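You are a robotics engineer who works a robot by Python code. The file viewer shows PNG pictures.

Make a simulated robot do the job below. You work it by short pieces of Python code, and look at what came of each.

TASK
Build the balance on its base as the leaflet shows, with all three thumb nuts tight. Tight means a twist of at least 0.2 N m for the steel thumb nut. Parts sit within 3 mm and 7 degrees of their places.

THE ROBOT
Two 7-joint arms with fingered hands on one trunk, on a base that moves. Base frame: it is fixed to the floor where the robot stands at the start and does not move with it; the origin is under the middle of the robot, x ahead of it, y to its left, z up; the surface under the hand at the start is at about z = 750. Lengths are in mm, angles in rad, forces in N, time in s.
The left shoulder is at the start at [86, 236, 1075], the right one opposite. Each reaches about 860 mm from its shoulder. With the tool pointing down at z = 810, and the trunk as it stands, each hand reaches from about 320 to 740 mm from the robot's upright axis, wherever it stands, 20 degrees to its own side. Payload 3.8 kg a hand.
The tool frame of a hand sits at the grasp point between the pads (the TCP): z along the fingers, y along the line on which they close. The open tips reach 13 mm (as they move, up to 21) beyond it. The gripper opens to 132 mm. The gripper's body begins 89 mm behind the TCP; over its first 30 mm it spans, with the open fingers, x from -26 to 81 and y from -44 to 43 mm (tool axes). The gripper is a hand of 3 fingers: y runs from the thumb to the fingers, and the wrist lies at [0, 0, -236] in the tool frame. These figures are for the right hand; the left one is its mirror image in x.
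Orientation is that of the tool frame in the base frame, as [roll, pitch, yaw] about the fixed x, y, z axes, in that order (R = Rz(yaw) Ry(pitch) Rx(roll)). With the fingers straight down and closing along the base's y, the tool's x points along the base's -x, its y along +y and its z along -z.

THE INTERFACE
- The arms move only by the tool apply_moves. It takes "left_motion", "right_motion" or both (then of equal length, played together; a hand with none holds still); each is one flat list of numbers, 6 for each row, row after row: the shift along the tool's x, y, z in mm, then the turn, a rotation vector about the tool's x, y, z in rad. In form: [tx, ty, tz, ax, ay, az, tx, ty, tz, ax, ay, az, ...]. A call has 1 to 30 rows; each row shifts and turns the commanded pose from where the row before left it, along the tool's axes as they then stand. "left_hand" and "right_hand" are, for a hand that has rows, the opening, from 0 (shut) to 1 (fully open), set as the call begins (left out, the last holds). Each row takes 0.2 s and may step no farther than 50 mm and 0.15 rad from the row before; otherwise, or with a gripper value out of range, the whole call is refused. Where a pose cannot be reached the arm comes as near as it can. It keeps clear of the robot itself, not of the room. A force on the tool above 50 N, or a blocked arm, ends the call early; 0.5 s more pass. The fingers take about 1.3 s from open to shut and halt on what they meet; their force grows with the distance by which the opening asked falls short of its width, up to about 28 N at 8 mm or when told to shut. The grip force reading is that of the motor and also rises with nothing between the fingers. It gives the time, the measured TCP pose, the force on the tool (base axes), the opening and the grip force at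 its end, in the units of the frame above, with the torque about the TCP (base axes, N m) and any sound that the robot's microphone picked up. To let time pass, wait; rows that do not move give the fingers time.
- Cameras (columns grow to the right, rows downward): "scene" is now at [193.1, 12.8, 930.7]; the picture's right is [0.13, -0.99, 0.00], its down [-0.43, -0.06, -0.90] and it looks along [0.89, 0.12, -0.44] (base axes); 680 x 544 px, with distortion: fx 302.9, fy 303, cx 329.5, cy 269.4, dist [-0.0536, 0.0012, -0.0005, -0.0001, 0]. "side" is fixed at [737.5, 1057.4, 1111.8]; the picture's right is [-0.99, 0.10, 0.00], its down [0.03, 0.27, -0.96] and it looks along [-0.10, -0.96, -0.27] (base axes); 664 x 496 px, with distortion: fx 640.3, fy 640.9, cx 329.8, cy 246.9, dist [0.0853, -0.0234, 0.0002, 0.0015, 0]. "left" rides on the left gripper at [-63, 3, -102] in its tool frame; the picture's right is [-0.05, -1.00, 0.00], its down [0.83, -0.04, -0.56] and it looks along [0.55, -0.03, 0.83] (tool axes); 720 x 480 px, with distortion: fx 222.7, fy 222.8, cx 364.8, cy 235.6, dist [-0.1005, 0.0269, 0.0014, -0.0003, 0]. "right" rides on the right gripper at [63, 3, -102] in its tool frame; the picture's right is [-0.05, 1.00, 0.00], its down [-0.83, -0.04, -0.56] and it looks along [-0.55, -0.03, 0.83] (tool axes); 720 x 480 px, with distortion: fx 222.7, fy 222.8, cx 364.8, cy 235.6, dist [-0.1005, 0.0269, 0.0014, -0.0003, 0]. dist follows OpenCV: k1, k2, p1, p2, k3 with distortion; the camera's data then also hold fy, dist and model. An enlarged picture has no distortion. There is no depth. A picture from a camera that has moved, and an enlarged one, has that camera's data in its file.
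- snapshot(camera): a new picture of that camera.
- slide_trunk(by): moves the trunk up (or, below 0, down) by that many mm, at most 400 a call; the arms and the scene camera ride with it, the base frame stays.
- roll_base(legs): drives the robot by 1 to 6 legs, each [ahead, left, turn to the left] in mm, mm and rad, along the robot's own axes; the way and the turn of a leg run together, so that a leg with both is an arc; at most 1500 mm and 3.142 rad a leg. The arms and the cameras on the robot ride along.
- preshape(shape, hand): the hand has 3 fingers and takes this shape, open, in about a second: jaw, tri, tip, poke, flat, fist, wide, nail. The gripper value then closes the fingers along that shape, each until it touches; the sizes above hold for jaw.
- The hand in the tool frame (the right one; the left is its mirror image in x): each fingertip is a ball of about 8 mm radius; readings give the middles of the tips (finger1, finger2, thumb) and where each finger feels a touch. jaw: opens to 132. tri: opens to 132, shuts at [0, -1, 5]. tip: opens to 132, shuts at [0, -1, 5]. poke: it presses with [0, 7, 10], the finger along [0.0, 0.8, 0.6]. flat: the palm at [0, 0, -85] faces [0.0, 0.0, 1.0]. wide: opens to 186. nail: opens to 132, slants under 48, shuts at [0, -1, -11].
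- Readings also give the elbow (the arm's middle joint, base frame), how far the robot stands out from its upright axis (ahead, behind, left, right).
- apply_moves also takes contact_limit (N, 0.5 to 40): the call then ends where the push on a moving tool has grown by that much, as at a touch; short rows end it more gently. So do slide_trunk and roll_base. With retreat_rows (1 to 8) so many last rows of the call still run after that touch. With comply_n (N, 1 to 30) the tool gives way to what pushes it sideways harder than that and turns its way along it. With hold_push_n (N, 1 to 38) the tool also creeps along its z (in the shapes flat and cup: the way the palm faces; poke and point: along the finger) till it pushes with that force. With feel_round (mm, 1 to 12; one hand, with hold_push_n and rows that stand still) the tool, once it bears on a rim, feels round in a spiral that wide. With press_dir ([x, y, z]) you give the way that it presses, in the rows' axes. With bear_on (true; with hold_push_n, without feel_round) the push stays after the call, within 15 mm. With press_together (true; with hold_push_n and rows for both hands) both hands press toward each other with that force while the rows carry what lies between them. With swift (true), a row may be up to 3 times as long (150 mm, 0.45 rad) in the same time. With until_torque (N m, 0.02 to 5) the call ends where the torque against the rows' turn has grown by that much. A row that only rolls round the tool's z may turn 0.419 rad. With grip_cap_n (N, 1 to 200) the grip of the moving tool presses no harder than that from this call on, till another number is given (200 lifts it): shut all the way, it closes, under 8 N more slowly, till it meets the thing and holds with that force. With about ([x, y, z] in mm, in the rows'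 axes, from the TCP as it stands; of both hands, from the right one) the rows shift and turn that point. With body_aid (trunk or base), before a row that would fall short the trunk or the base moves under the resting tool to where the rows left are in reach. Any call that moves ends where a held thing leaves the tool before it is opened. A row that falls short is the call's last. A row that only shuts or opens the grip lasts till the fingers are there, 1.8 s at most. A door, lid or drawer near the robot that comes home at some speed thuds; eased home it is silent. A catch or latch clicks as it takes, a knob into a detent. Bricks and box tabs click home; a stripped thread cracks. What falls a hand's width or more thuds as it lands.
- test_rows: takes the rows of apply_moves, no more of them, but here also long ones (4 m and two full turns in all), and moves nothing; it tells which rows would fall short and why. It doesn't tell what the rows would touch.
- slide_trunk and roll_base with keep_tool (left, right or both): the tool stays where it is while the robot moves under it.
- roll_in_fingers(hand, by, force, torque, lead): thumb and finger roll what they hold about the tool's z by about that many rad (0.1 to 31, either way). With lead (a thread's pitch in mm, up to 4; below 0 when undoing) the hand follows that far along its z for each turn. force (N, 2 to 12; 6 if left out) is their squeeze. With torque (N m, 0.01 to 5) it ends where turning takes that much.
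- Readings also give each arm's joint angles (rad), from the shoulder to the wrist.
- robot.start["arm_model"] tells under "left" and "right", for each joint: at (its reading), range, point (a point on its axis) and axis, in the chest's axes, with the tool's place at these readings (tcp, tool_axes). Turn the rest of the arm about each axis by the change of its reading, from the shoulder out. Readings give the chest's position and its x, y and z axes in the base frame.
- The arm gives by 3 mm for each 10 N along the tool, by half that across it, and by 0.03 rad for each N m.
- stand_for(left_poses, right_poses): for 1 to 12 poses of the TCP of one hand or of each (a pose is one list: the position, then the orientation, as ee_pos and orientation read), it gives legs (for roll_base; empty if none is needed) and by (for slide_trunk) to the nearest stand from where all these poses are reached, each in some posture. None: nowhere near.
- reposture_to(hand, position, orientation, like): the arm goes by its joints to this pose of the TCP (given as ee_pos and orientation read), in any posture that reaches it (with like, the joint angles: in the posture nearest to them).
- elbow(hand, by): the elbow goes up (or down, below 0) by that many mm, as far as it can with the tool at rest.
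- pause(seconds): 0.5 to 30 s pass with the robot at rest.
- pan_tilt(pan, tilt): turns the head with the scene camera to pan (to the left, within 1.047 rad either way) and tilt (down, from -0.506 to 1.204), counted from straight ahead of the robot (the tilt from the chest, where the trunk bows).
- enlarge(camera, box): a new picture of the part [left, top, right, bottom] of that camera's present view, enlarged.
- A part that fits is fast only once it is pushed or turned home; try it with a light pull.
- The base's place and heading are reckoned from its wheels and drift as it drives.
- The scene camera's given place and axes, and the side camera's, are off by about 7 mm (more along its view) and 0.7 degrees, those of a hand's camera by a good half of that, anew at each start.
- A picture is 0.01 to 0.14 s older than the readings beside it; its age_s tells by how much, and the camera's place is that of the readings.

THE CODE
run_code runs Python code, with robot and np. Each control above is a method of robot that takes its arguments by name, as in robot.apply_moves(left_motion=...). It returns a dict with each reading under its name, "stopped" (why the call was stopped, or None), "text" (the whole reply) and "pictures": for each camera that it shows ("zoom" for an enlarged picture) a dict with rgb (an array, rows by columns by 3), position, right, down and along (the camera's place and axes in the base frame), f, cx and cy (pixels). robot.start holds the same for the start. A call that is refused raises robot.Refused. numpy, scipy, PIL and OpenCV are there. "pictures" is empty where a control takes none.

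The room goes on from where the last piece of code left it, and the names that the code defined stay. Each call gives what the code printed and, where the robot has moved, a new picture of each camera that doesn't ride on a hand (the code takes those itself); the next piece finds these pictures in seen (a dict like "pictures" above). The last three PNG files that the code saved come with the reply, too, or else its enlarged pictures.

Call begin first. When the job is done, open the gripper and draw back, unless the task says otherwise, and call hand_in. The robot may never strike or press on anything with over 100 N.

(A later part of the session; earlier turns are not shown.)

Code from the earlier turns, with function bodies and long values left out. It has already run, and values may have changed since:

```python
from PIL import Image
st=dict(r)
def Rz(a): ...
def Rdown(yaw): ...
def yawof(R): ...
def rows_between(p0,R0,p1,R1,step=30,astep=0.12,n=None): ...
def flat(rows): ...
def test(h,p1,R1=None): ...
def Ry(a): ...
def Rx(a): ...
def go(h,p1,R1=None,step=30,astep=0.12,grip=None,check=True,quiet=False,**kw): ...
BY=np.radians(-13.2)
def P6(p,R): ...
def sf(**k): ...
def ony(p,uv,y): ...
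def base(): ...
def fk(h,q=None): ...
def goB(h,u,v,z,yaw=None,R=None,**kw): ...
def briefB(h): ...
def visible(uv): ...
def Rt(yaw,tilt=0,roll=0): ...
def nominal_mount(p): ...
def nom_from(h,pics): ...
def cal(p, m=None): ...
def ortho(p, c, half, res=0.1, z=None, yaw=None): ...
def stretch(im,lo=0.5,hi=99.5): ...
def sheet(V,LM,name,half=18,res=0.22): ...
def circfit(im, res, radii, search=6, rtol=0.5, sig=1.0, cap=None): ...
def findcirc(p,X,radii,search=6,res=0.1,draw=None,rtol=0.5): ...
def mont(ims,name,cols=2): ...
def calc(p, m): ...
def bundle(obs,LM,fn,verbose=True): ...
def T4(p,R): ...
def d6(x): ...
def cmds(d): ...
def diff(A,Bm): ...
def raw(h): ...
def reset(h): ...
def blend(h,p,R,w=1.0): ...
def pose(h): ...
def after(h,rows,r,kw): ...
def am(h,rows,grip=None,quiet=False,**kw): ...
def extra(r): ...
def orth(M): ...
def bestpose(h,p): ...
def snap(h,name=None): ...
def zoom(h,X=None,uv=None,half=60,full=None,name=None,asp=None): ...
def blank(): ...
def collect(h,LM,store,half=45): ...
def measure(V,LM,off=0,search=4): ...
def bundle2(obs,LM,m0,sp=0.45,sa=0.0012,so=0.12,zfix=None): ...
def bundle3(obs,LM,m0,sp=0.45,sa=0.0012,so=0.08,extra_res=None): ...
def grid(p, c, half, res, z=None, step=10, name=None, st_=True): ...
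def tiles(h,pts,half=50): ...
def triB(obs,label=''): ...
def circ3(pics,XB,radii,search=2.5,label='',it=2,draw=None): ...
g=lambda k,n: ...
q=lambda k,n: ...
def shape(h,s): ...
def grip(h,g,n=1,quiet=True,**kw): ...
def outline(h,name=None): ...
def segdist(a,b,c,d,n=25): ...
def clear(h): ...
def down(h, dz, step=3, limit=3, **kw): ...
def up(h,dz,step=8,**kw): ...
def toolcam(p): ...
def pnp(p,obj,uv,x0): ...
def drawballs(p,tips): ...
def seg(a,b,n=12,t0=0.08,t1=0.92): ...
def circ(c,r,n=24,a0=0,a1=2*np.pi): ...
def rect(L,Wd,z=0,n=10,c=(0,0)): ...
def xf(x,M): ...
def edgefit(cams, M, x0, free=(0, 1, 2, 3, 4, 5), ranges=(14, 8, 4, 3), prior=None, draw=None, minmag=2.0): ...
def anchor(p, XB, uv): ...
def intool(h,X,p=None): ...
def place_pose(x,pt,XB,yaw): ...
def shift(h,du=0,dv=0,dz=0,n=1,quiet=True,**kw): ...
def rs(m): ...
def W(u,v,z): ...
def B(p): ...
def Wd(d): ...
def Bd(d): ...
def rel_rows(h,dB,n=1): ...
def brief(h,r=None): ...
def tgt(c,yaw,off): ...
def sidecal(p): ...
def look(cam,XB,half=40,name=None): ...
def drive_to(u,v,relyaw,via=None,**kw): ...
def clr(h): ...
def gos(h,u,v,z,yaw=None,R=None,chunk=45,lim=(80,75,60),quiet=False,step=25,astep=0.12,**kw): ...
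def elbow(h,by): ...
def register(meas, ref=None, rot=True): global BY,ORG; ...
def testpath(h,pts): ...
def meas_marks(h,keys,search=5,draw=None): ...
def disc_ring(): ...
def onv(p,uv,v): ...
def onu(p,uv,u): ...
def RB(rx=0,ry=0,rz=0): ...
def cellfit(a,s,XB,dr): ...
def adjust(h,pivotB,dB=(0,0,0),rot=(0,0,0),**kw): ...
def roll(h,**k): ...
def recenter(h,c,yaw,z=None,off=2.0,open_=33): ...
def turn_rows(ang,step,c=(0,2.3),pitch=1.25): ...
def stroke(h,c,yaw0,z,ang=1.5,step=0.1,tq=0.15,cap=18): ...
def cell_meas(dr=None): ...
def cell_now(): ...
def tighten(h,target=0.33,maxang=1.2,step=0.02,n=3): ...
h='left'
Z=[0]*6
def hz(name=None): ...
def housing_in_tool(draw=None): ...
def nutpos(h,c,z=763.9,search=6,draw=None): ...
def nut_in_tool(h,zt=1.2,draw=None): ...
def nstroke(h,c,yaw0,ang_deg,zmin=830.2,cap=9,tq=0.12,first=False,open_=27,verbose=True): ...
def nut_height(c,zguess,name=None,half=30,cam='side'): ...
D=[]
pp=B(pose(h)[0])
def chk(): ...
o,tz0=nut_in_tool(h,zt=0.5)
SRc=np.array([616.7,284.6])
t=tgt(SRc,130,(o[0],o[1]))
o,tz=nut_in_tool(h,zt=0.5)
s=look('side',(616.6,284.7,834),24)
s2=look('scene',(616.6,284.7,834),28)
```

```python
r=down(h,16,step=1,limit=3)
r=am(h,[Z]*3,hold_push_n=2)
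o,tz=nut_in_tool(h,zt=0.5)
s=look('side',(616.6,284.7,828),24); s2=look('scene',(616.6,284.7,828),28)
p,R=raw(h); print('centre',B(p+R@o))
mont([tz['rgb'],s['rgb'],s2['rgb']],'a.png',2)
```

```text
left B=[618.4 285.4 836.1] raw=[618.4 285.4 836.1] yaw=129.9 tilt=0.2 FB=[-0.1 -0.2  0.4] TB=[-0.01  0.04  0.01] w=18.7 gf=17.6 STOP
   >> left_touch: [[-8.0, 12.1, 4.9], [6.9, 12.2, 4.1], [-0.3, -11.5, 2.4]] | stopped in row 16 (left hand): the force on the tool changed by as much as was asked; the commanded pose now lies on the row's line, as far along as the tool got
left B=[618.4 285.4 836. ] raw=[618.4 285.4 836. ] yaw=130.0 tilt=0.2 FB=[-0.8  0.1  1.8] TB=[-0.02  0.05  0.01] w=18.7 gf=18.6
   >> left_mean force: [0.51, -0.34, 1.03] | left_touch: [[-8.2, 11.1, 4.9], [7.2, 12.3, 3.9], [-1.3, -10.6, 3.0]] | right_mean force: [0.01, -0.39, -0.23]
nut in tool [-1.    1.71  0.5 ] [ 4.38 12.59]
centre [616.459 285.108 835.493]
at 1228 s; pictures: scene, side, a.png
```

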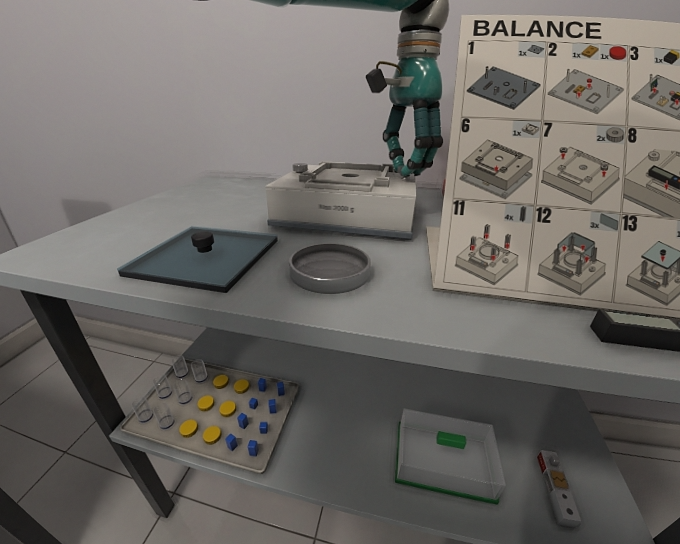

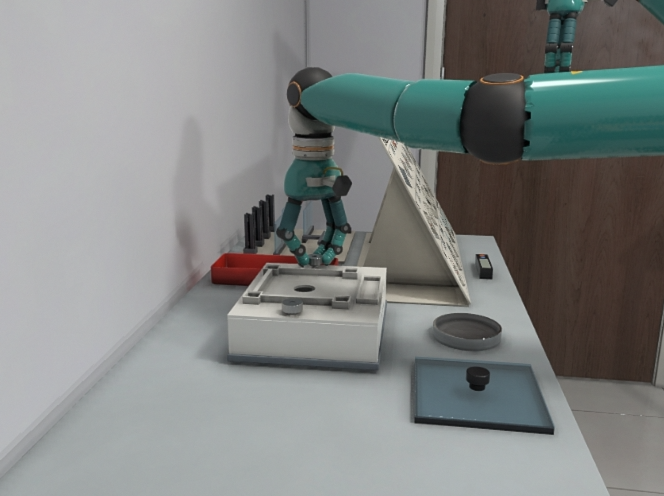

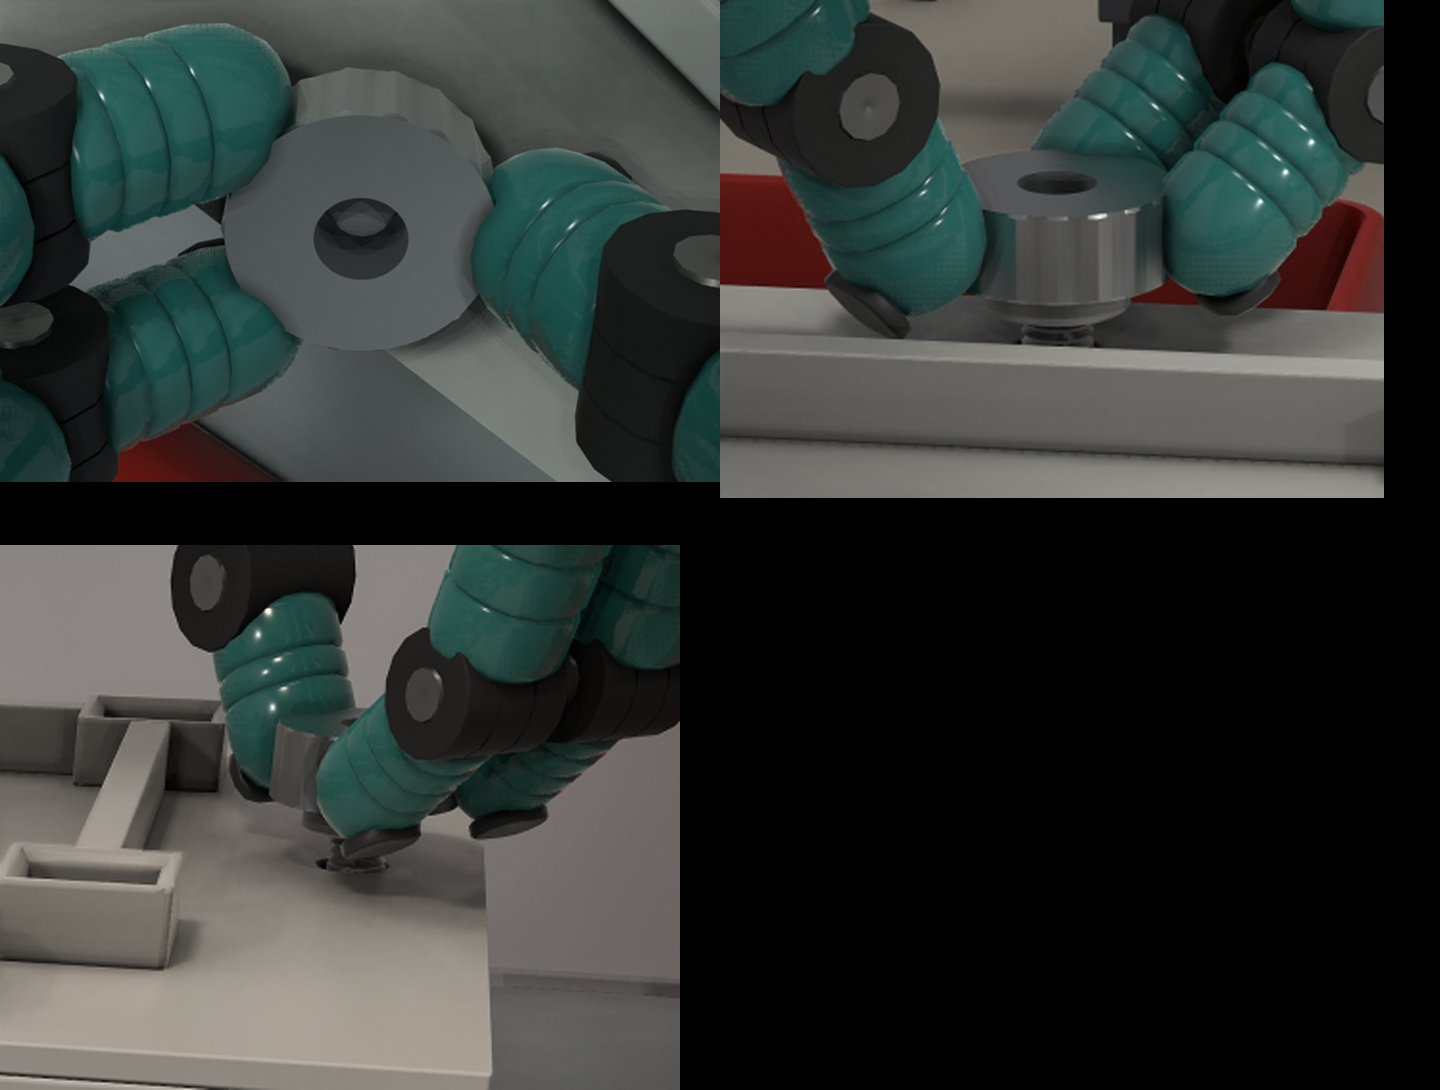

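```python
NUT={'turn':0.0,'z0':835.0}
SRc=np.array([616.6,284.9])
def nstroke(h,c,yaw0,ang_deg,zmin=830.5,cap=9,tq=0.12,first=False,open_=28,verbose=True):
    z=max(zmin,NUT['z0']+0.5-1.25*NUT['turn']/360)
    if not first:
        grip(h,open_/132,n=2); blend(h,*raw(h)); blend(h,*raw(h))
        p,R=pose(h); y0=np.degrees(yawof(R)-BY); y0=yaw0+((y0-yaw0+180)%360-180)
        n=int(max(1,np.ceil(abs(yaw0-y0)/8))); rows=[]; pp,RR=p,R; z0=B(p)[2]
        for i in range(1,n+1):
            yy=y0+(yaw0-y0)*i/n; t=tgt(c,yy,(0,1.6)); p1=W(t[0],t[1],z0+(z-z0)*min(1,2*i/n)); R1=Rdown(BY+np.radians(yy))
            rows+=rows_between(pp,RR,p1,R1,n=1); pp,RR=p1,R1
        r=am(h,rows,quiet=True)
        f0=Bd(st[h+'_force']).round(1); tch='T' if h+'_touch' in r['text'] else ''
        tch+=' d=%s'%(B(raw(h)[0])-B(pose(h)[0])).round(1)
        r=grip(h,0,n=2,grip_cap_n=cap)
    else: f0=None; tch=''
    w0=st[h+'_grip_width']; ya=np.degrees(yawof(raw(h)[1])-BY)
    r=am(h,turn_rows(np.radians(ang_deg),0.14),quiet=True,until_torque=tq)
    yb=np.degrees(yawof(raw(h)[1])-BY); NUT['turn']+=(ya-yb+180)%360-180
    if verbose: print('turned %.0f'%NUT['turn'],'open F',f0,tch,'w',st[h+'_grip_width'],'gf',st[h+'_grip_force'],'F',Bd(st[h+'_force']).round(1),'Tz',st[h+'_torque'][2],'z %.1f'%B(raw(h)[0])[2],'yaw %.0f'%yb,'STOP' if r['stopped'] else '')
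    if 'heard' in r['text']: extra(r)
    return r
r=nstroke(h,SRc,130,62,first=True)
for i in range(5):
    r=nstroke(h,SRc,134,66)
    if r['stopped']: break
print(clear(h))
recenter(h,SRc,110,z=834.3,off=1.6,open_=28)
n1,im=nut_height(SRc,833.2,half=24); Image.fromarray(im).save('a.png')
```

```text
turned 62 open F None  w 18.4 gf 17.2 F [-2.3  1.3 -0.2] Tz 0.05 z 834.5 yaw 68 
turned 128 open F [0.4 0.5 0.7]  d=[ 0.3  0.1 -0.7] w 19.7 gf 7.8 F [-1.8 -0.3  0. ] Tz 0.04 z 832.7 yaw 68 
turned 194 open F [ 0.5 -0.3 -0.4]  d=[ 0.7 -0.6 -0. ] w 19.8 gf 8.6 F [-2.4 -3.  -0.7] Tz 0.03 z 835.4 yaw 68 
turned 260 open F [-0.6  0.5 -0.5]  d=[ 1.  -0.1 -0.8] w 19.3 gf 8.5 F [-1.9 -3.6  0.5] Tz 0.04 z 833.3 yaw 68 
turned 326 open F [-0.1 -0.2 -0.5]  d=[0.8 1.  0. ] w 19.2 gf 9.4 F [-2.1 -1.5  0.8] Tz 0.05 z 834.9 yaw 68 
turned 392 open F [ 0.1  0.3 -0.6]  d=[0.4 0.5 1.7] w 19.6 gf 8.9 F [-2.8 -1.8 -0.2] Tz 0.06 z 834.4 yaw 68 
leaflet top to axes: upper arm 274 forearm 106 hand 102; elbow [ 384.  467. 1065.]
left B=[618.2 285.4 834.4] raw=[619.5 285.1 835.7] yaw=110.0 tilt=0.2 FB=[-0.3 -0.3 -0.2] TB=[0.02 0.03 0.01] w=29.2 gf=0.1
edgefit [664.78 135.99 833.81] [0. 0. 0.] med res 0.03 px n 56
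nut top [616.67 284.92 833.81]
at 1269 s; pictures: scene, side, a.png
```

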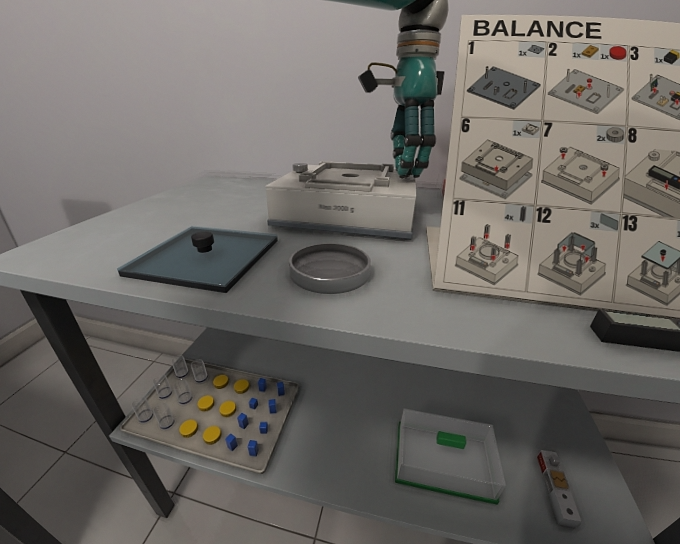

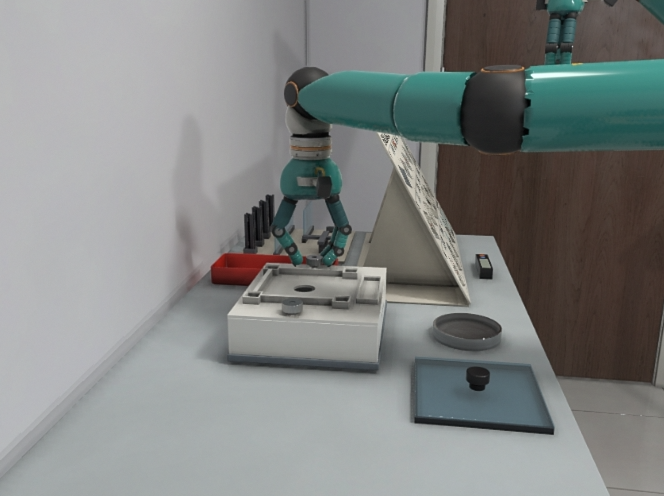

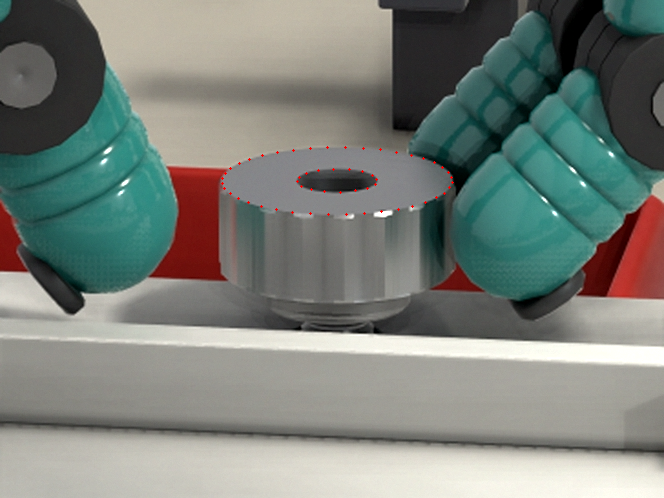

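```python
SRc=np.array([616.2,284.6]); blend(h,*raw(h))
for i in range(22):
    r=nstroke(h,SRc,134,66,tq=0.12)
    if r['stopped'] or (abs(st[h+'_torque'][2])>0.11 and NUT['turn']>1400): break
extra(r); print(clear(h))
grip(h,29/132,n=2); reset(h)
recenter(h,SRc,132,z=830.4,off=1.8,open_=28)
n1,im=nut_height(SRc,829.7,half=24); Image.fromarray(im).save('a.png')
```

```text
turned 458 open F [-0.3  0.9 -0.8]  d=[ 1.1 -1.2 -0.2] w 16.8 gf 8.8 F [-3.8 -2.2  0.4] Tz 0.04 z 833.4 yaw 68 
turned 524 open F [-0.6 -0.  -0.9]  d=[-0.4  1.7  0.2] w 18.5 gf 9.1 F [ 0.6 -0.9  0.1] Tz 0.06 z 832.9 yaw 68 
turned 590 open F [ 0.  -0.2 -0.3]  d=[ 0.9 -0.1  0.3] w 17.6 gf 9.3 F [-3.  -0.7 -0.2] Tz 0.04 z 834.7 yaw 68 
turned 656 open F [-0.3 -0.1  0.7]  d=[-0.2  0.5  0.6] w 18.3 gf 9.1 F [-2.  -2.7  0.1] Tz -0.01 z 833.3 yaw 68 
turned 722 open F [-0.7 -0.1 -0.5]  d=[1.1 0.9 0.7] w 18.2 gf 8.9 F [-3.2 -1.4 -0.2] Tz 0.05 z 832.5 yaw 68 
turned 788 open F [-0.1  0.5 -0.1]  d=[3.  1.4 0.7] w 16.5 gf 9.0 F [-3.5 -2.6 -0.2] Tz 0.02 z 832.7 yaw 68 
turned 855 open F [ 1.   0.3 -0.6]  d=[0.9 0.5 0.2] w 16.6 gf 8.9 F [-4.2 -0.9 -0.2] Tz 0.02 z 832.5 yaw 68 
turned 921 open F [-0.6 -0.6 -0.6]  d=[1.2 0.3 1.6] w 18.8 gf 9.1 F [-2.7 -0.8  0.4] Tz 0.02 z 832.0 yaw 68 
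turned 987 open F [ 0.6 -1.   0. ]  d=[ 1.9 -1.2 -0.1] w 18.2 gf 9.5 F [-4.3 -1.9 -0.6] Tz 0.04 z 833.0 yaw 68 
turned 1053 open F [ 0.9 -0.6  0.7]  d=[1.3 1.4 1.4] w 18.2 gf 8.9 F [-3.8 -0.8 -0.5] Tz 0.02 z 832.4 yaw 68 
turned 1119 open F [0.1 0.2 0.3]  d=[ 1.4 -0.6  0.4] w 16.6 gf 8.5 F [-1.8 -1.5  0.6] Tz 0.04 z 832.3 yaw 68 
turned 1185 open F [-0.8  0.5  0.3]  d=[ 1.9 -0.3  1.6] w 16.8 gf 9.0 F [-5.2 -2.4  0. ] Tz 0.04 z 831.6 yaw 68 
turned 1251 open F [-0.6  0.6  0.3]  d=[ 0.6 -1.   1.1] w 19.4 gf 8.7 F [-3.4 -2.6 -0.8] Tz 0.06 z 832.3 yaw 68 
turned 1317 open F [-0.  -0.4  0.6]  d=[0.8 0.  2.3] w 19.0 gf 9.3 F [-2.6 -2.4  0.1] Tz 0.02 z 832.1 yaw 68 
turned 1383 open F [ 0.9  1.5 -0.3]  d=[1.7 0.7 2.6] w 17.3 gf 8.5 F [-2.9 -1.  -0.4] Tz 0.03 z 831.9 yaw 68 
turned 1449 open F [-0.7  0.  -0.3]  d=[0.1 0.6 2.4] w 18.3 gf 9.5 F [-3.4 -3.  -0.2] Tz 0.03 z 831.8 yaw 68 
turned 1515 open F [-0.6  0.2 -0.3]  d=[2.7 1.  0.6] w 17.2 gf 9.0 F [-4.3 -2.3  0.5] Tz 0.08 z 831.2 yaw 68 
turned 1550 open F [ 0.1  0.3 -0.1]  d=[ 1.1 -0.4  0.3] w 17.4 gf 9.1 F [-0.4 -0.5  0. ] Tz 0.09 z 830.8 yaw 98 STOP
   >> left_touch: [[-9.1, 15.0, 6.8], [6.6, 11.3, 5.4], [-1.6, -10.3, 4.0]] | stopped in row 6 (left hand): the torque grew by the amount asked; the commanded pose is now the measured one
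leaflet top to axes: upper arm 275 forearm 103 hand 101; elbow [ 385.  469. 1066.]
left B=[617.3 286.  830.4] raw=[617.  286.3 830.4] yaw=132.0 tilt=0.1 FB=[-0.2 -0.5  2.3] TB=[-0.02  0.04 -0.01] w=27.8 gf=0.1
edgefit [664.88 135.79 830.02] [0. 0. 0.] med res 0.25 px n 54
nut top [616.81 284.74 830.02]
at 1401 s; pictures: scene, side, a.png
```

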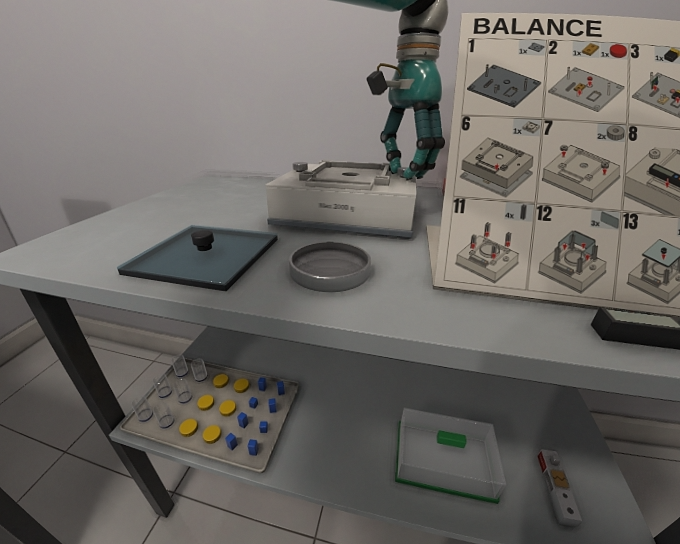

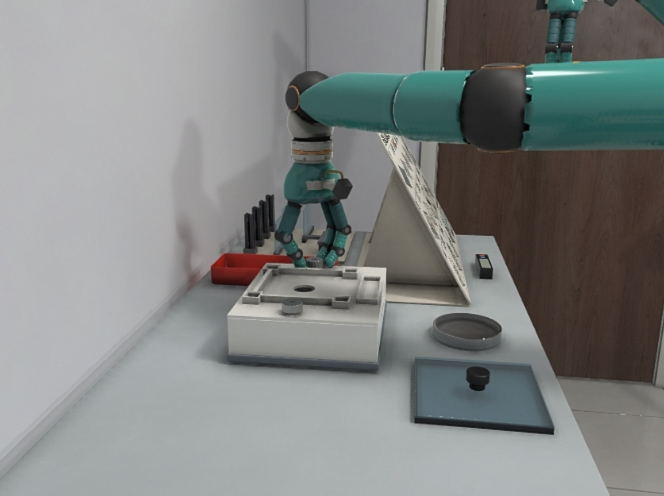

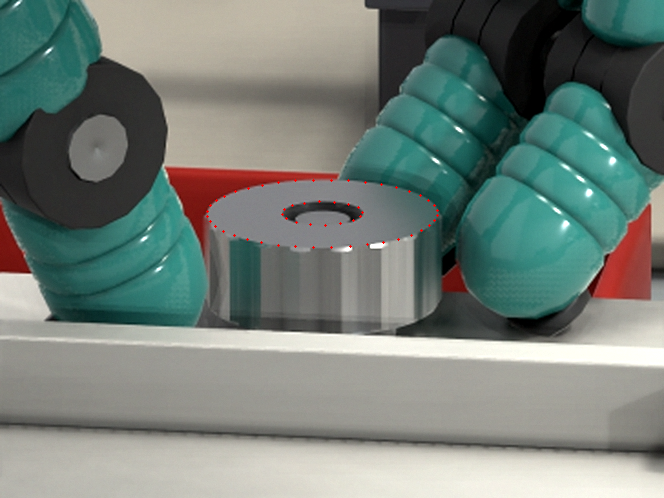

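```python
def tighten2(h,target=0.33,maxdeg=64):
    tot=0; log=[]; T=[]
    while tot<maxdeg:
        r=am(h,turn_rows(0.06,0.0201),quiet=True,until_torque=0.25); tot+=3.44
        tz=st[h+'_torque'][2]; T.append(tz); log.append(tz)
        if 'heard' in r['text']: extra(r)
        if len(T)>=3 and np.mean(T[-3:])>=target: break
    print(np.round(log,2),'turned',round(tot))
    TT=[]
    for i in range(5):
        r=am(h,[Z],quiet=True); TT.append(st[h+'_torque'][2])
    brief(h); print('held torque',np.round(TT,2),np.mean(TT).round(3)); return np.mean(T[-3:])
r=shift(h,0,-0.3,0.6)
r=grip(h,0,n=5,grip_cap_n=25); brief(h); print(st.get('left_touch'))
tq=tighten2(h)
```

```text
left B=[617.3 285.7 831. ] raw=[618.2 285.1 829.9] yaw=132.0 tilt=0.2 FB=[ 0.8 -0.7  0.4] TB=[-0.05  0.04  0.  ] w=18.0 gf=18.0
[[-8.5, 12.8, 5.5], [6.9, 9.8, 5.6], [-1.6, -11.2, 2.5]]
[0.04 0.04 0.15 0.13 0.14 0.15 0.19 0.17 0.2  0.2  0.18 0.28 0.24 0.26 0.28 0.36 0.32 0.34] turned 62
left B=[617.8 283.4 830.8] raw=[617.5 280.6 830.5] yaw=70.2 tilt=0.2 FB=[-2.1 -6.2  0.5] TB=[-0.04  0.09  0.37] w=16.7 gf=25.3
held torque [0.31 0.34 0.32 0.35 0.37] 0.338
at 1421 s; pictures: scene, side
```

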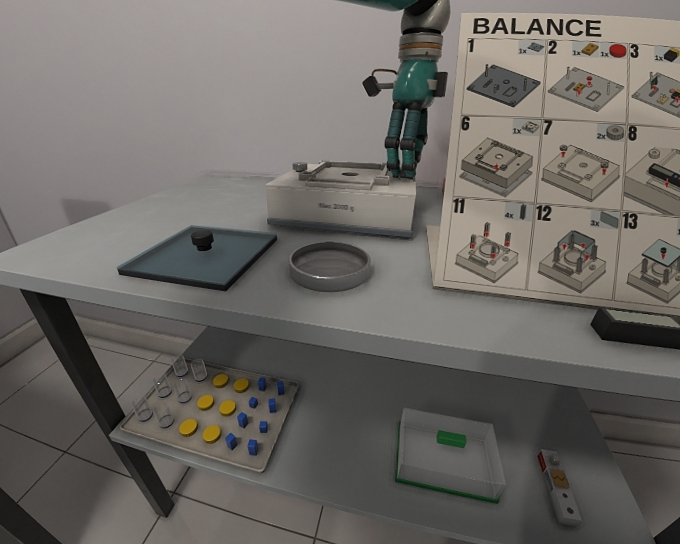

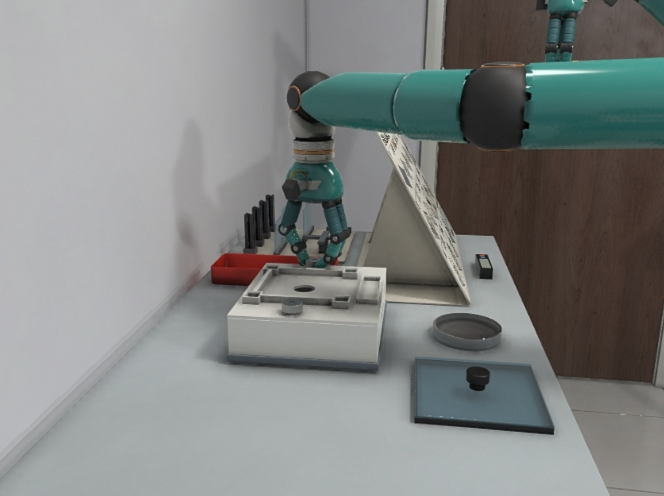

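```python
print(st.get('left_touch'),st['left_fingertips'])
r=am(h,turn_rows(-0.02,0.02),quiet=True)
grip(h,29/132,n=3); reset(h); brief(h)
recenter(h,(616.6,284.7),118,z=830.8,off=2.0,open_=29)
r=grip(h,0,n=7,grip_cap_n=25); brief(h); print(st.get('left_touch'))
TT=[]
for i in range(4):
    r=am(h,[Z],quiet=True); TT.append(st[h+'_torque'][2])
print('zero',np.mean(TT))
tq=tighten2(h,target=0.34,maxdeg=27); print(st.get('left_touch'),st['left_fingertips'])
s=look('side',(616.6,284.7,828),24); s2=look('scene',(616.6,284.7,828),28); zz=zoom(h,uv=(363,220),half=80)
mont([zz['rgb'],s['rgb'],s2['rgb']],'a.png',2)
```

```text
[[-8.8, 12.4, 5.0], [6.7, 10.0, 4.7], [0.6, -11.3, 4.0]] [[-11.5, 17.8, 4.7], [12.3, 12.0, 4.8], [0.7, -16.9, 3.6]]
left B=[617.8 281.2 830.7] raw=[617.8 281.2 830.7] yaw=71.4 tilt=0.3 FB=[-0.2 -0.5  0.4] TB=[ 0.02 -0.03  0.03] w=30.9 gf=0.1
left B=[618.2 286.6 830.6] raw=[617.9 288.4 830.2] yaw=118.0 tilt=0.3 FB=[-0.1  0.2  0. ] TB=[ 0.01 -0.03 -0.02] w=30.0 gf=0.1
left B=[618.2 286.6 830.6] raw=[617.7 288.7 829.8] yaw=118.0 tilt=0.2 FB=[-2.8  0.9 -0.3] TB=[-0.09  0.04  0.04] w=19.7 gf=25.4
[[-7.3, 12.2, 5.4], [9.3, 14.7, 3.6], [1.5, -9.4, 3.0]]
zero 0.065
[0.14 0.19 0.16 0.15 0.16 0.25 0.28 0.35] turned 28
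left B=[618.6 286.9 830.4] raw=[619.5 288.3 831.6] yaw=90.7 tilt=0.1 FB=[-0.3 -0.3 -0.2] TB=[-0.02 -0.    0.34] w=19.1 gf=25.4
held torque [0.35 0.28 0.34 0.35 0.34] 0.332
[[-8.7, 9.9, 3.7], [8.7, 14.9, 4.2], [1.3, -8.9, 2.7]] [[-11.8, 12.8, 4.5], [12.3, 19.7, 4.0], [0.1, -15.1, 2.5]]
at 1438 s; pictures: scene, side, a.png
```

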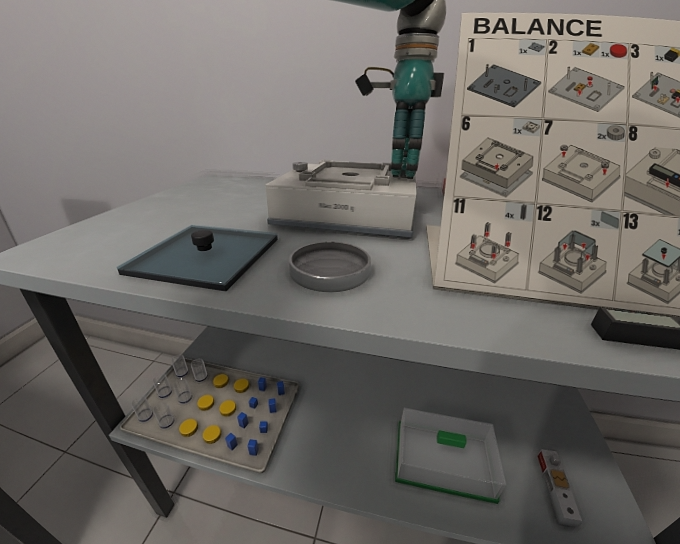

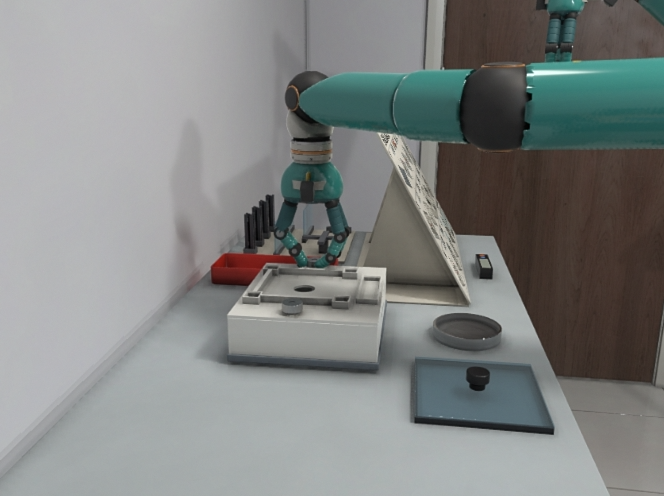

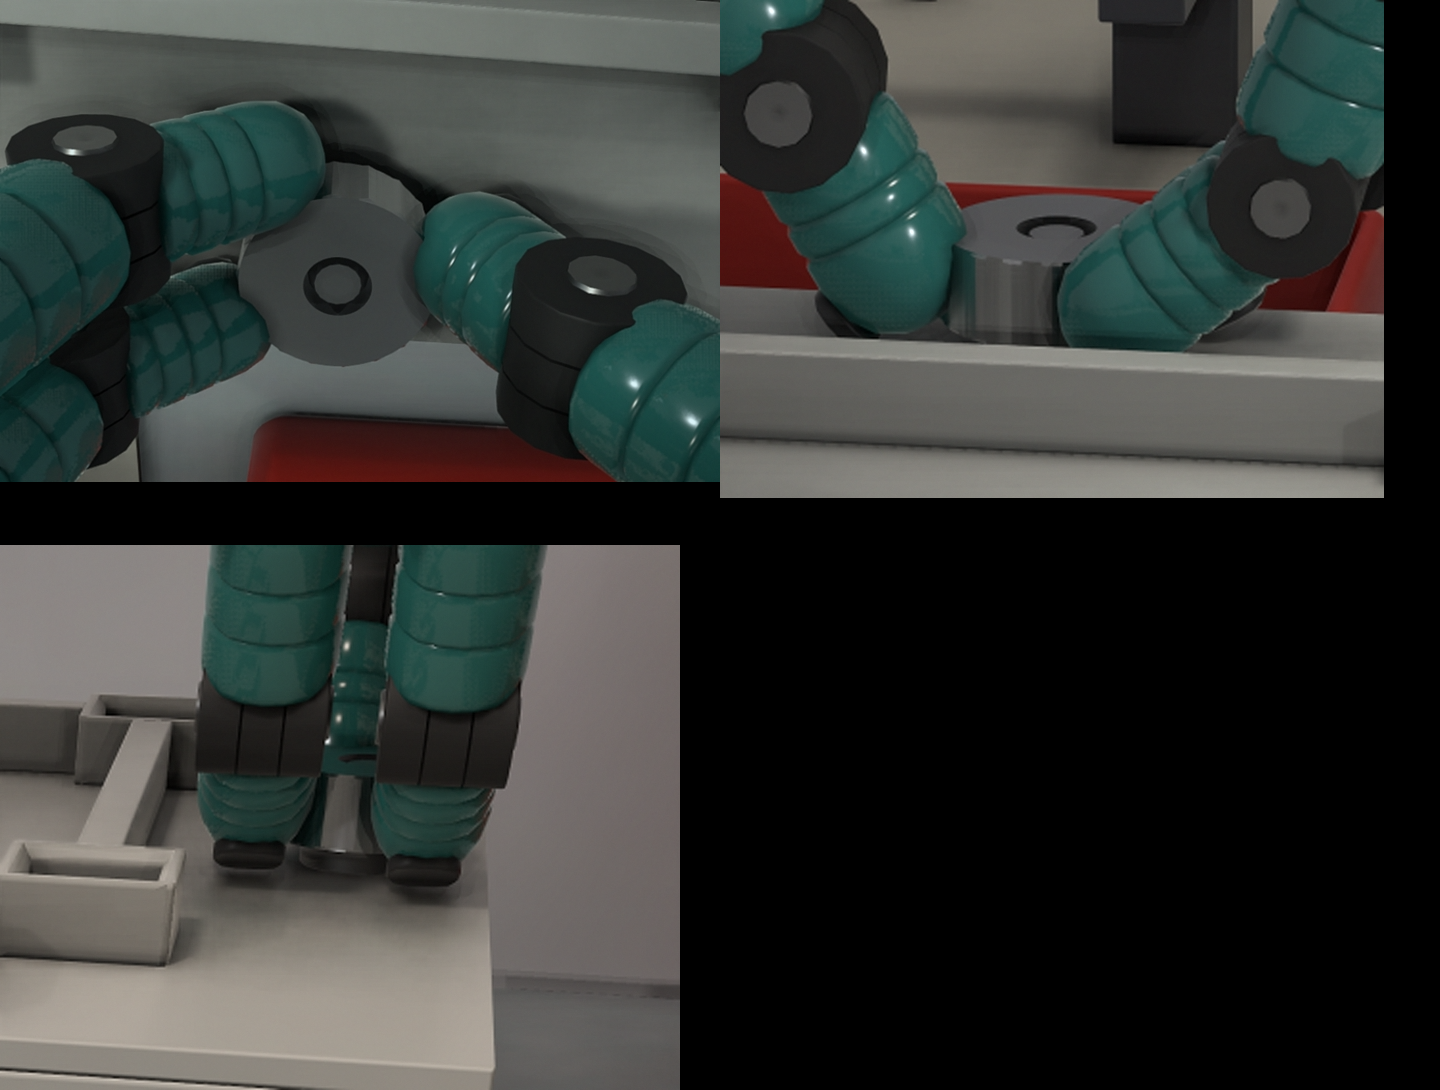

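```python
r=am(h,turn_rows(-0.03,0.03),quiet=True)
grip(h,31/132,n=3); reset(h); brief(h)
r=up(h,35,step=6)
t=tgt((616.8,464.4),100,(0,1.8))
r=gos(h,t[0],t[1],865,100)
r=goB(h,t[0],t[1],848,100,step=6,quiet=True)
D=[]; c=nutpos(h,(616.8,464.4),z=829.6,search=3,draw=D)
pz=zoom(h,X=W(*c),half=60); o=intool(h,W(*c),pz); print('in tool',o)
r=am(h,[[o[0]+0.3,o[1]-1.8,0,0,0,0]],quiet=True)
r=down(h,o[2]-1.2,step=2,limit=3)
r=grip(h,0,n=8,grip_cap_n=25); brief(h); print(st.get('left_touch'))
tq=tighten2(h,target=0.33,maxdeg=34); print(st.get('left_touch'),st['left_fingertips'])
zz=zoom(h,uv=(363,220),half=80,name='a.png')
```

```text
left B=[619.3 288.3 832.1] raw=[619.3 288.3 832.1] yaw=91.9 tilt=0.1 FB=[ 0.1 -0.8 -0.3] TB=[ 0.02 -0.04 -0.04] w=29.8 gf=0.1
left B=[619.  287.9 866.5] raw=[618.8 287.5 865.9] yaw=91.9 tilt=0.1 FB=[ 0.9  0.4 -0.7] TB=[-0.   -0.03  0.01] w=29.4 gf=0.0
left B=[618.4 465.2 865.3] raw=[617.7 467.5 866.9] yaw=99.9 tilt=0.2 FB=[-0.1 -0.3 -0.7] TB=[0.04 0.02 0.03] w=29.4 gf=0.1
   min clearance [323. 152. 129.] now [418. 260. 246.] elbow [ 360.  614. 1088.]
nut [616.52 464.67 829.6 ] [ 4.34 12.54]
in tool [ 0.197  2.44  18.583]
left B=[618.3 464.1 830.7] raw=[618.7 462.8 831.5] yaw=100.0 tilt=0.2 FB=[0.  0.8 0.4] TB=[ 0.02 -0.01 -0.01] w=29.4 gf=0.1
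   >> left_touch: [-, -, [2.1, -27.3, 15.1]]
left B=[618.3 464.1 830.7] raw=[619.  462.6 831. ] yaw=100.0 tilt=0.2 FB=[ 1.9 -1.9 -0.4] TB=[-0.03 -0.01  0.01] w=16.7 gf=25.4
[[-9.2, 12.8, 5.3], [8.0, 11.7, 5.4], [-0.4, -10.0, 4.4]]
[0.18 0.24 0.32 0.34 0.28 0.15 0.16 0.2  0.24 0.26] turned 34
left B=[618.1 462.6 830.6] raw=[617.3 460.  830.6] yaw=65.7 tilt=0.1 FB=[-0.5 -5.9  0.7] TB=[0.03 0.06 0.23] w=15.6 gf=25.2
held torque [0.24 0.27 0.25 0.3  0.23] 0.258
[[-9.0, 14.9, 6.3], [7.3, 9.2, 4.5], [0.2, -9.9, 3.2]] [[-12.0, 18.8, 4.3], [11.7, 11.5, 4.0], [-0.7, -14.5, 3.8]]
at 1461 s; pictures: scene, side, a.png
```

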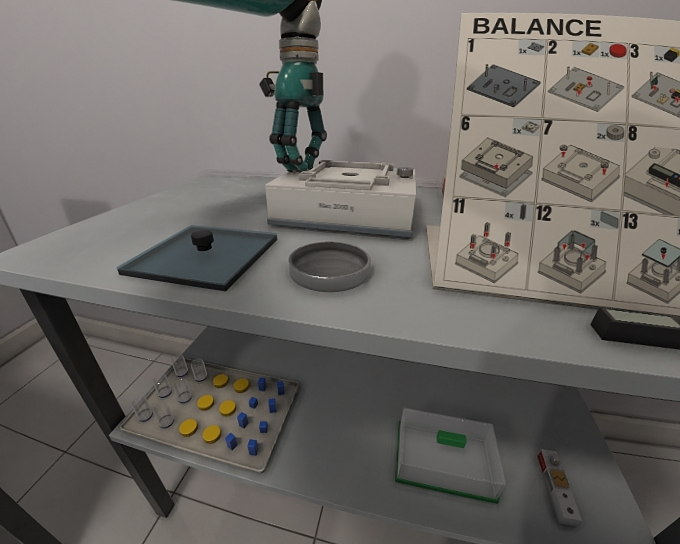

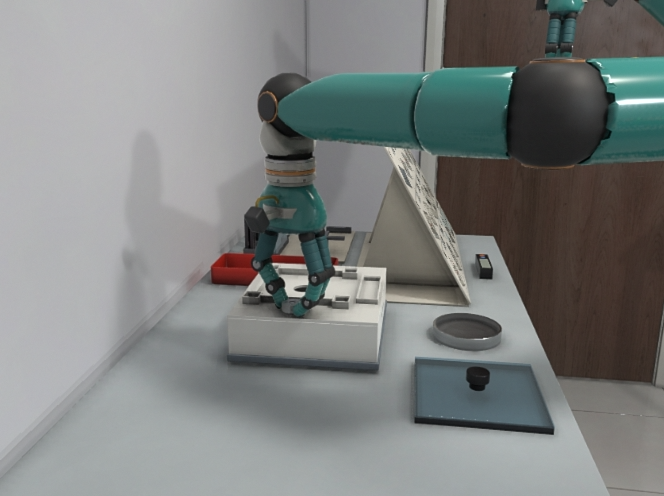

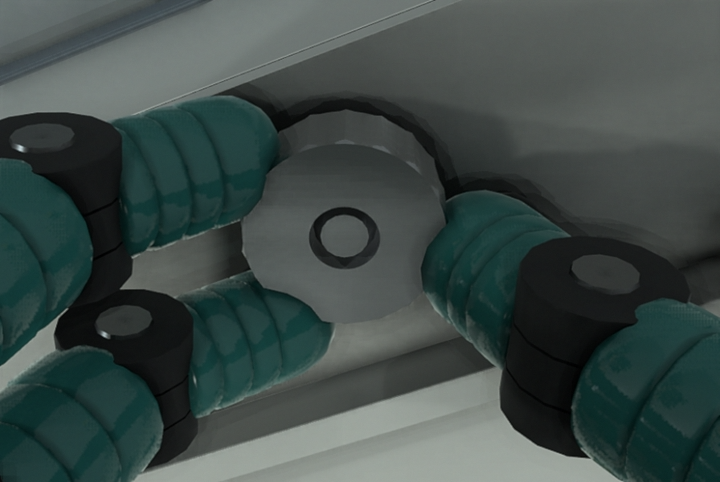

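```python
r=am(h,turn_rows(-0.02,0.02),quiet=True)
grip(h,31/132,n=3); reset(h); brief(h)
recenter(h,(616.8,464.5),100,z=830.8,off=1.8,open_=31)
pz=zoom(h,uv=(363,215),half=60); X=W(616.7,464.5,829.6)
Xn,rs,s_=findcirc(cal(pz),X,[4.35,12.5],search=4); o=intool(h,Xn,pz); print('in tool',o)
r=am(h,[[o[0]+0.3,o[1]-2.0,0,0,0,0]],quiet=True)
z0=zoom(h,uv=(363,215),half=60)
r=grip(h,0,n=8,grip_cap_n=28); brief(h); print(st.get('left_touch'))
T=[]
for i in range(8):
    r=am(h,turn_rows(0.04,0.0201)+[Z]*2,quiet=True); T.append(st[h+'_torque'][2]); print(T[-1],Bd(st[h+'_force']).round(1),st['left_fingertips'],'heard' in r['text'])
    if len(T)>1 and np.mean(T[-2:])>0.31: break
TT=[]
for i in range(5):
    r=am(h,[Z],quiet=True); TT.append(st[h+'_torque'][2])
print('held',TT,np.mean(TT)); brief(h)
z1=zoom(h,uv=(363,215),half=60); mont([z0['rgb'],z1['rgb']],'a.png')
```

```text
left B=[617.2 459.8 830.8] raw=[617.2 459.8 830.8] yaw=67.1 tilt=0.3 FB=[ 0.3 -0.4  0.5] TB=[ 0.   -0.01  0.  ] w=32.1 gf=0.0
left B=[619.  465.6 830.6] raw=[619.8 467.2 830.1] yaw=100.0 tilt=0.2 FB=[ 0.3 -1.4  0. ] TB=[0.02 0.   0.  ] w=31.6 gf=0.3
in tool [2.037 4.208 1.138]
left B=[617.3 463.4 830.9] raw=[618.  464.9 831.6] yaw=99.9 tilt=0.1 FB=[ 1.3 -0.3  0.4] TB=[-0.03  0.   -0.04] w=18.1 gf=19.8
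[[-7.7, 10.7, 5.5], [8.3, 11.8, 5.1], [-0.8, -11.0, 2.5]]
0.05 [ 0.3 -1.2  0.1] [[-11.8, 15.1, 5.9], [12.5, 14.4, 4.2], [0.2, -16.7, 2.8]] False
0.09 [-1.4  0.5 -0.5] [[-11.8, 15.1, 5.9], [12.5, 14.4, 4.2], [0.2, -16.7, 2.8]] False
0.14 [0.3 0.5 0.6] [[-11.8, 15.1, 5.9], [12.5, 14.4, 4.2], [0.2, -16.7, 2.8]] False
0.19 [-0.6  0.1 -0.2] [[-11.8, 15.1, 5.9], [12.5, 14.4, 4.2], [0.2, -16.7, 2.8]] False
0.23 [ 0.7 -0.  -0.4] [[-11.8, 15.1, 5.9], [12.5, 14.4, 4.2], [0.2, -16.7, 2.8]] False
0.27 [-0.2  0.1  0.4] [[-11.8, 15.1, 5.9], [12.5, 14.4, 4.2], [0.2, -16.7, 2.8]] False
0.3 [0.6 0.1 0.1] [[-11.8, 15.1, 5.9], [11.5, 15.4, 4.9], [0.2, -16.7, 2.8]] False
0.26 [-2.7  2.1  0. ] [[-12.4, 14.3, 3.5], [11.9, 16.0, 5.0], [-0.7, -16.1, 2.4]] False
held [0.24, 0.24, 0.22, 0.27, 0.25] 0.244
left B=[617.  463.8 829.2] raw=[619.7 464.9 830.3] yaw=81.8 tilt=0.4 FB=[-1.6  3.   0.6] TB=[0.02 0.1  0.25] w=18.2 gf=28.3
at 1479 s; pictures: scene, side, a.png
```

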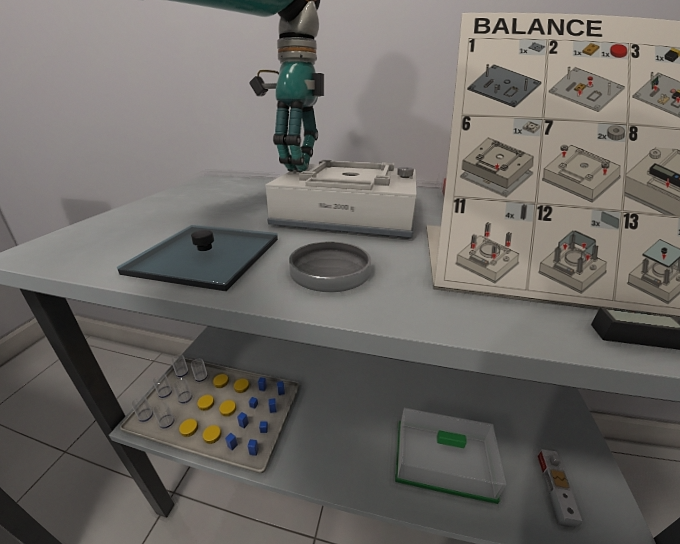

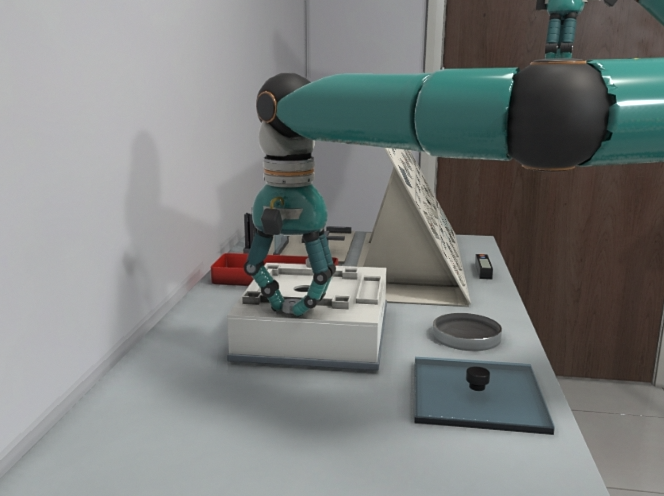

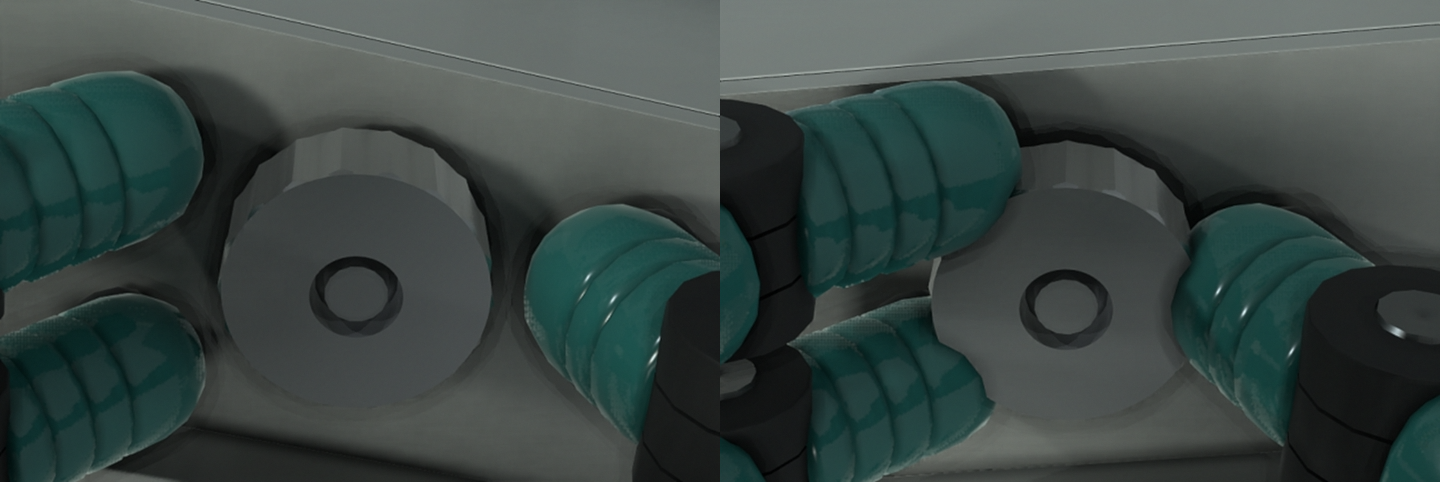

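```python
r=am(h,turn_rows(-0.04,0.04),quiet=True)
grip(h,33/132,n=3); reset(h); brief(h)
r=up(h,50,step=6)
testpath(h,[(480,420,900,90),(340,330,880,90),(330,110,860,90),(338,90,768,90)])
r=gos(h,480,420,900,90,quiet=True)
r=gos(h,340,330,880,90,quiet=True)
r=gos(h,332,120,850,90)
p1=snap(h,'a.png')
z1=zoom(h,X=W(338,90,765),half=90,name='b.png')
```

```text
left B=[618.2 464.6 831.1] raw=[618.2 464.6 831.1] yaw=83.6 tilt=0.6 FB=[-0.2  0.1  0.1] TB=[-0.01  0.01  0.  ] w=33.2 gf=0.1
left B=[618.  465.  880.9] raw=[617.8 465.4 880.7] yaw=83.6 tilt=0.5 FB=[0.4 0.3 0.3] TB=[ 0.   -0.02 -0.01] w=33.2 gf=0.1
every row is in reach
left B=[332. 120. 850.] raw=[332.2 120.4 849.8] yaw=90.0 tilt=0.2 FB=[0.1 0.1 0.2] TB=[0.04 0.01 0.  ] w=33.7 gf=0.1
   min clearance [239. 185. 189.] now [239. 185. 195.] elbow [ 378.  416. 1072.]
at 1495 s; pictures: scene, side, a.png, b.png
```

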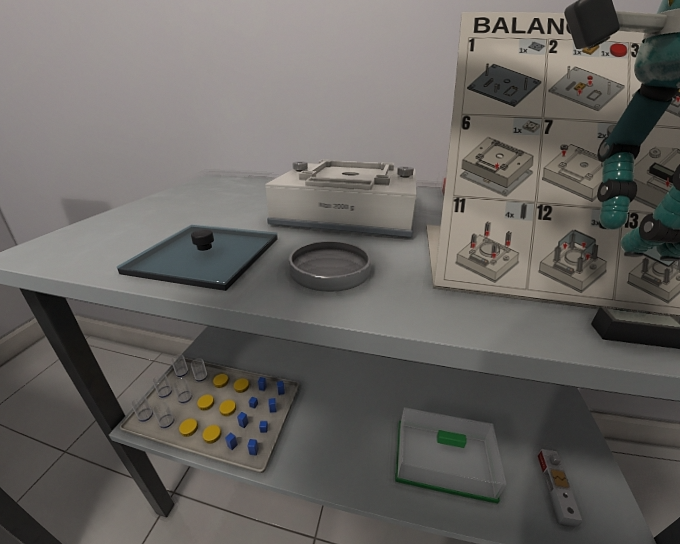

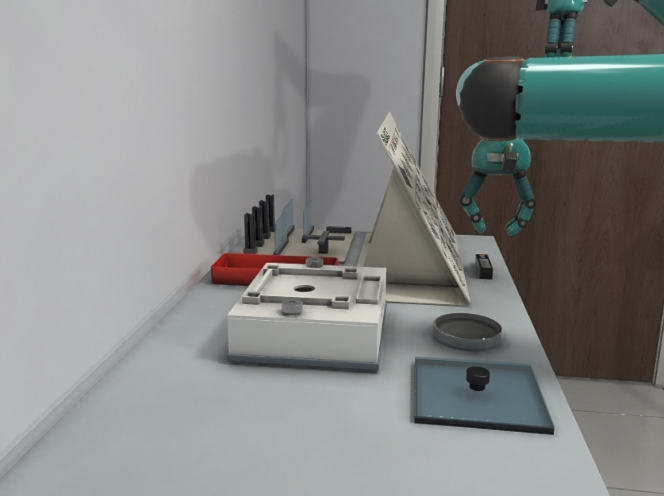

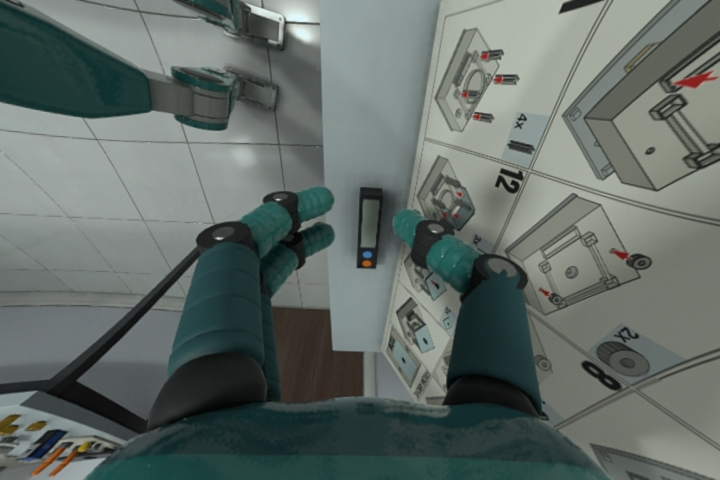

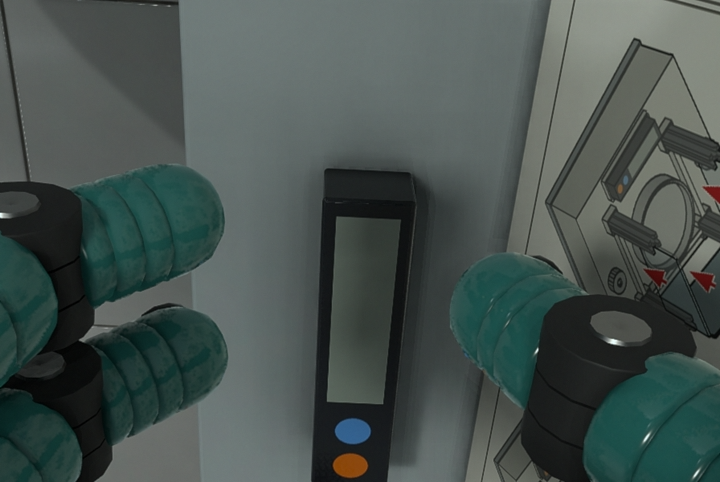

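```python
zA=zoom(h,uv=(368,228),half=75)
sA=look('side',(338,110,760),22)
r=gos(h,335,70,820,90)
zB=zoom(h,X=W(338,85,765),half=100)
mont([zA['rgb'],zB['rgb'],sA['rgb']],'a.png',2)
gA=grid(zA,(338,88,768),(58,22),0.15); gB=grid(zB,(338,88,768),(58,22),0.15)
mont([gA,gB],'b.png',1)
```

```text
left B=[334.9  69.9 820. ] raw=[334.3  68.7 820.5] yaw=90.0 tilt=0.2 FB=[ 0.2  0.6 -0.1] TB=[0.01 0.   0.  ] w=33.7 gf=0.0
   min clearance [214. 181. 192.] now [214. 181. 192.] elbow [ 362.  368. 1057.]
at 1496 s; pictures: scene, side, a.png, b.png
```

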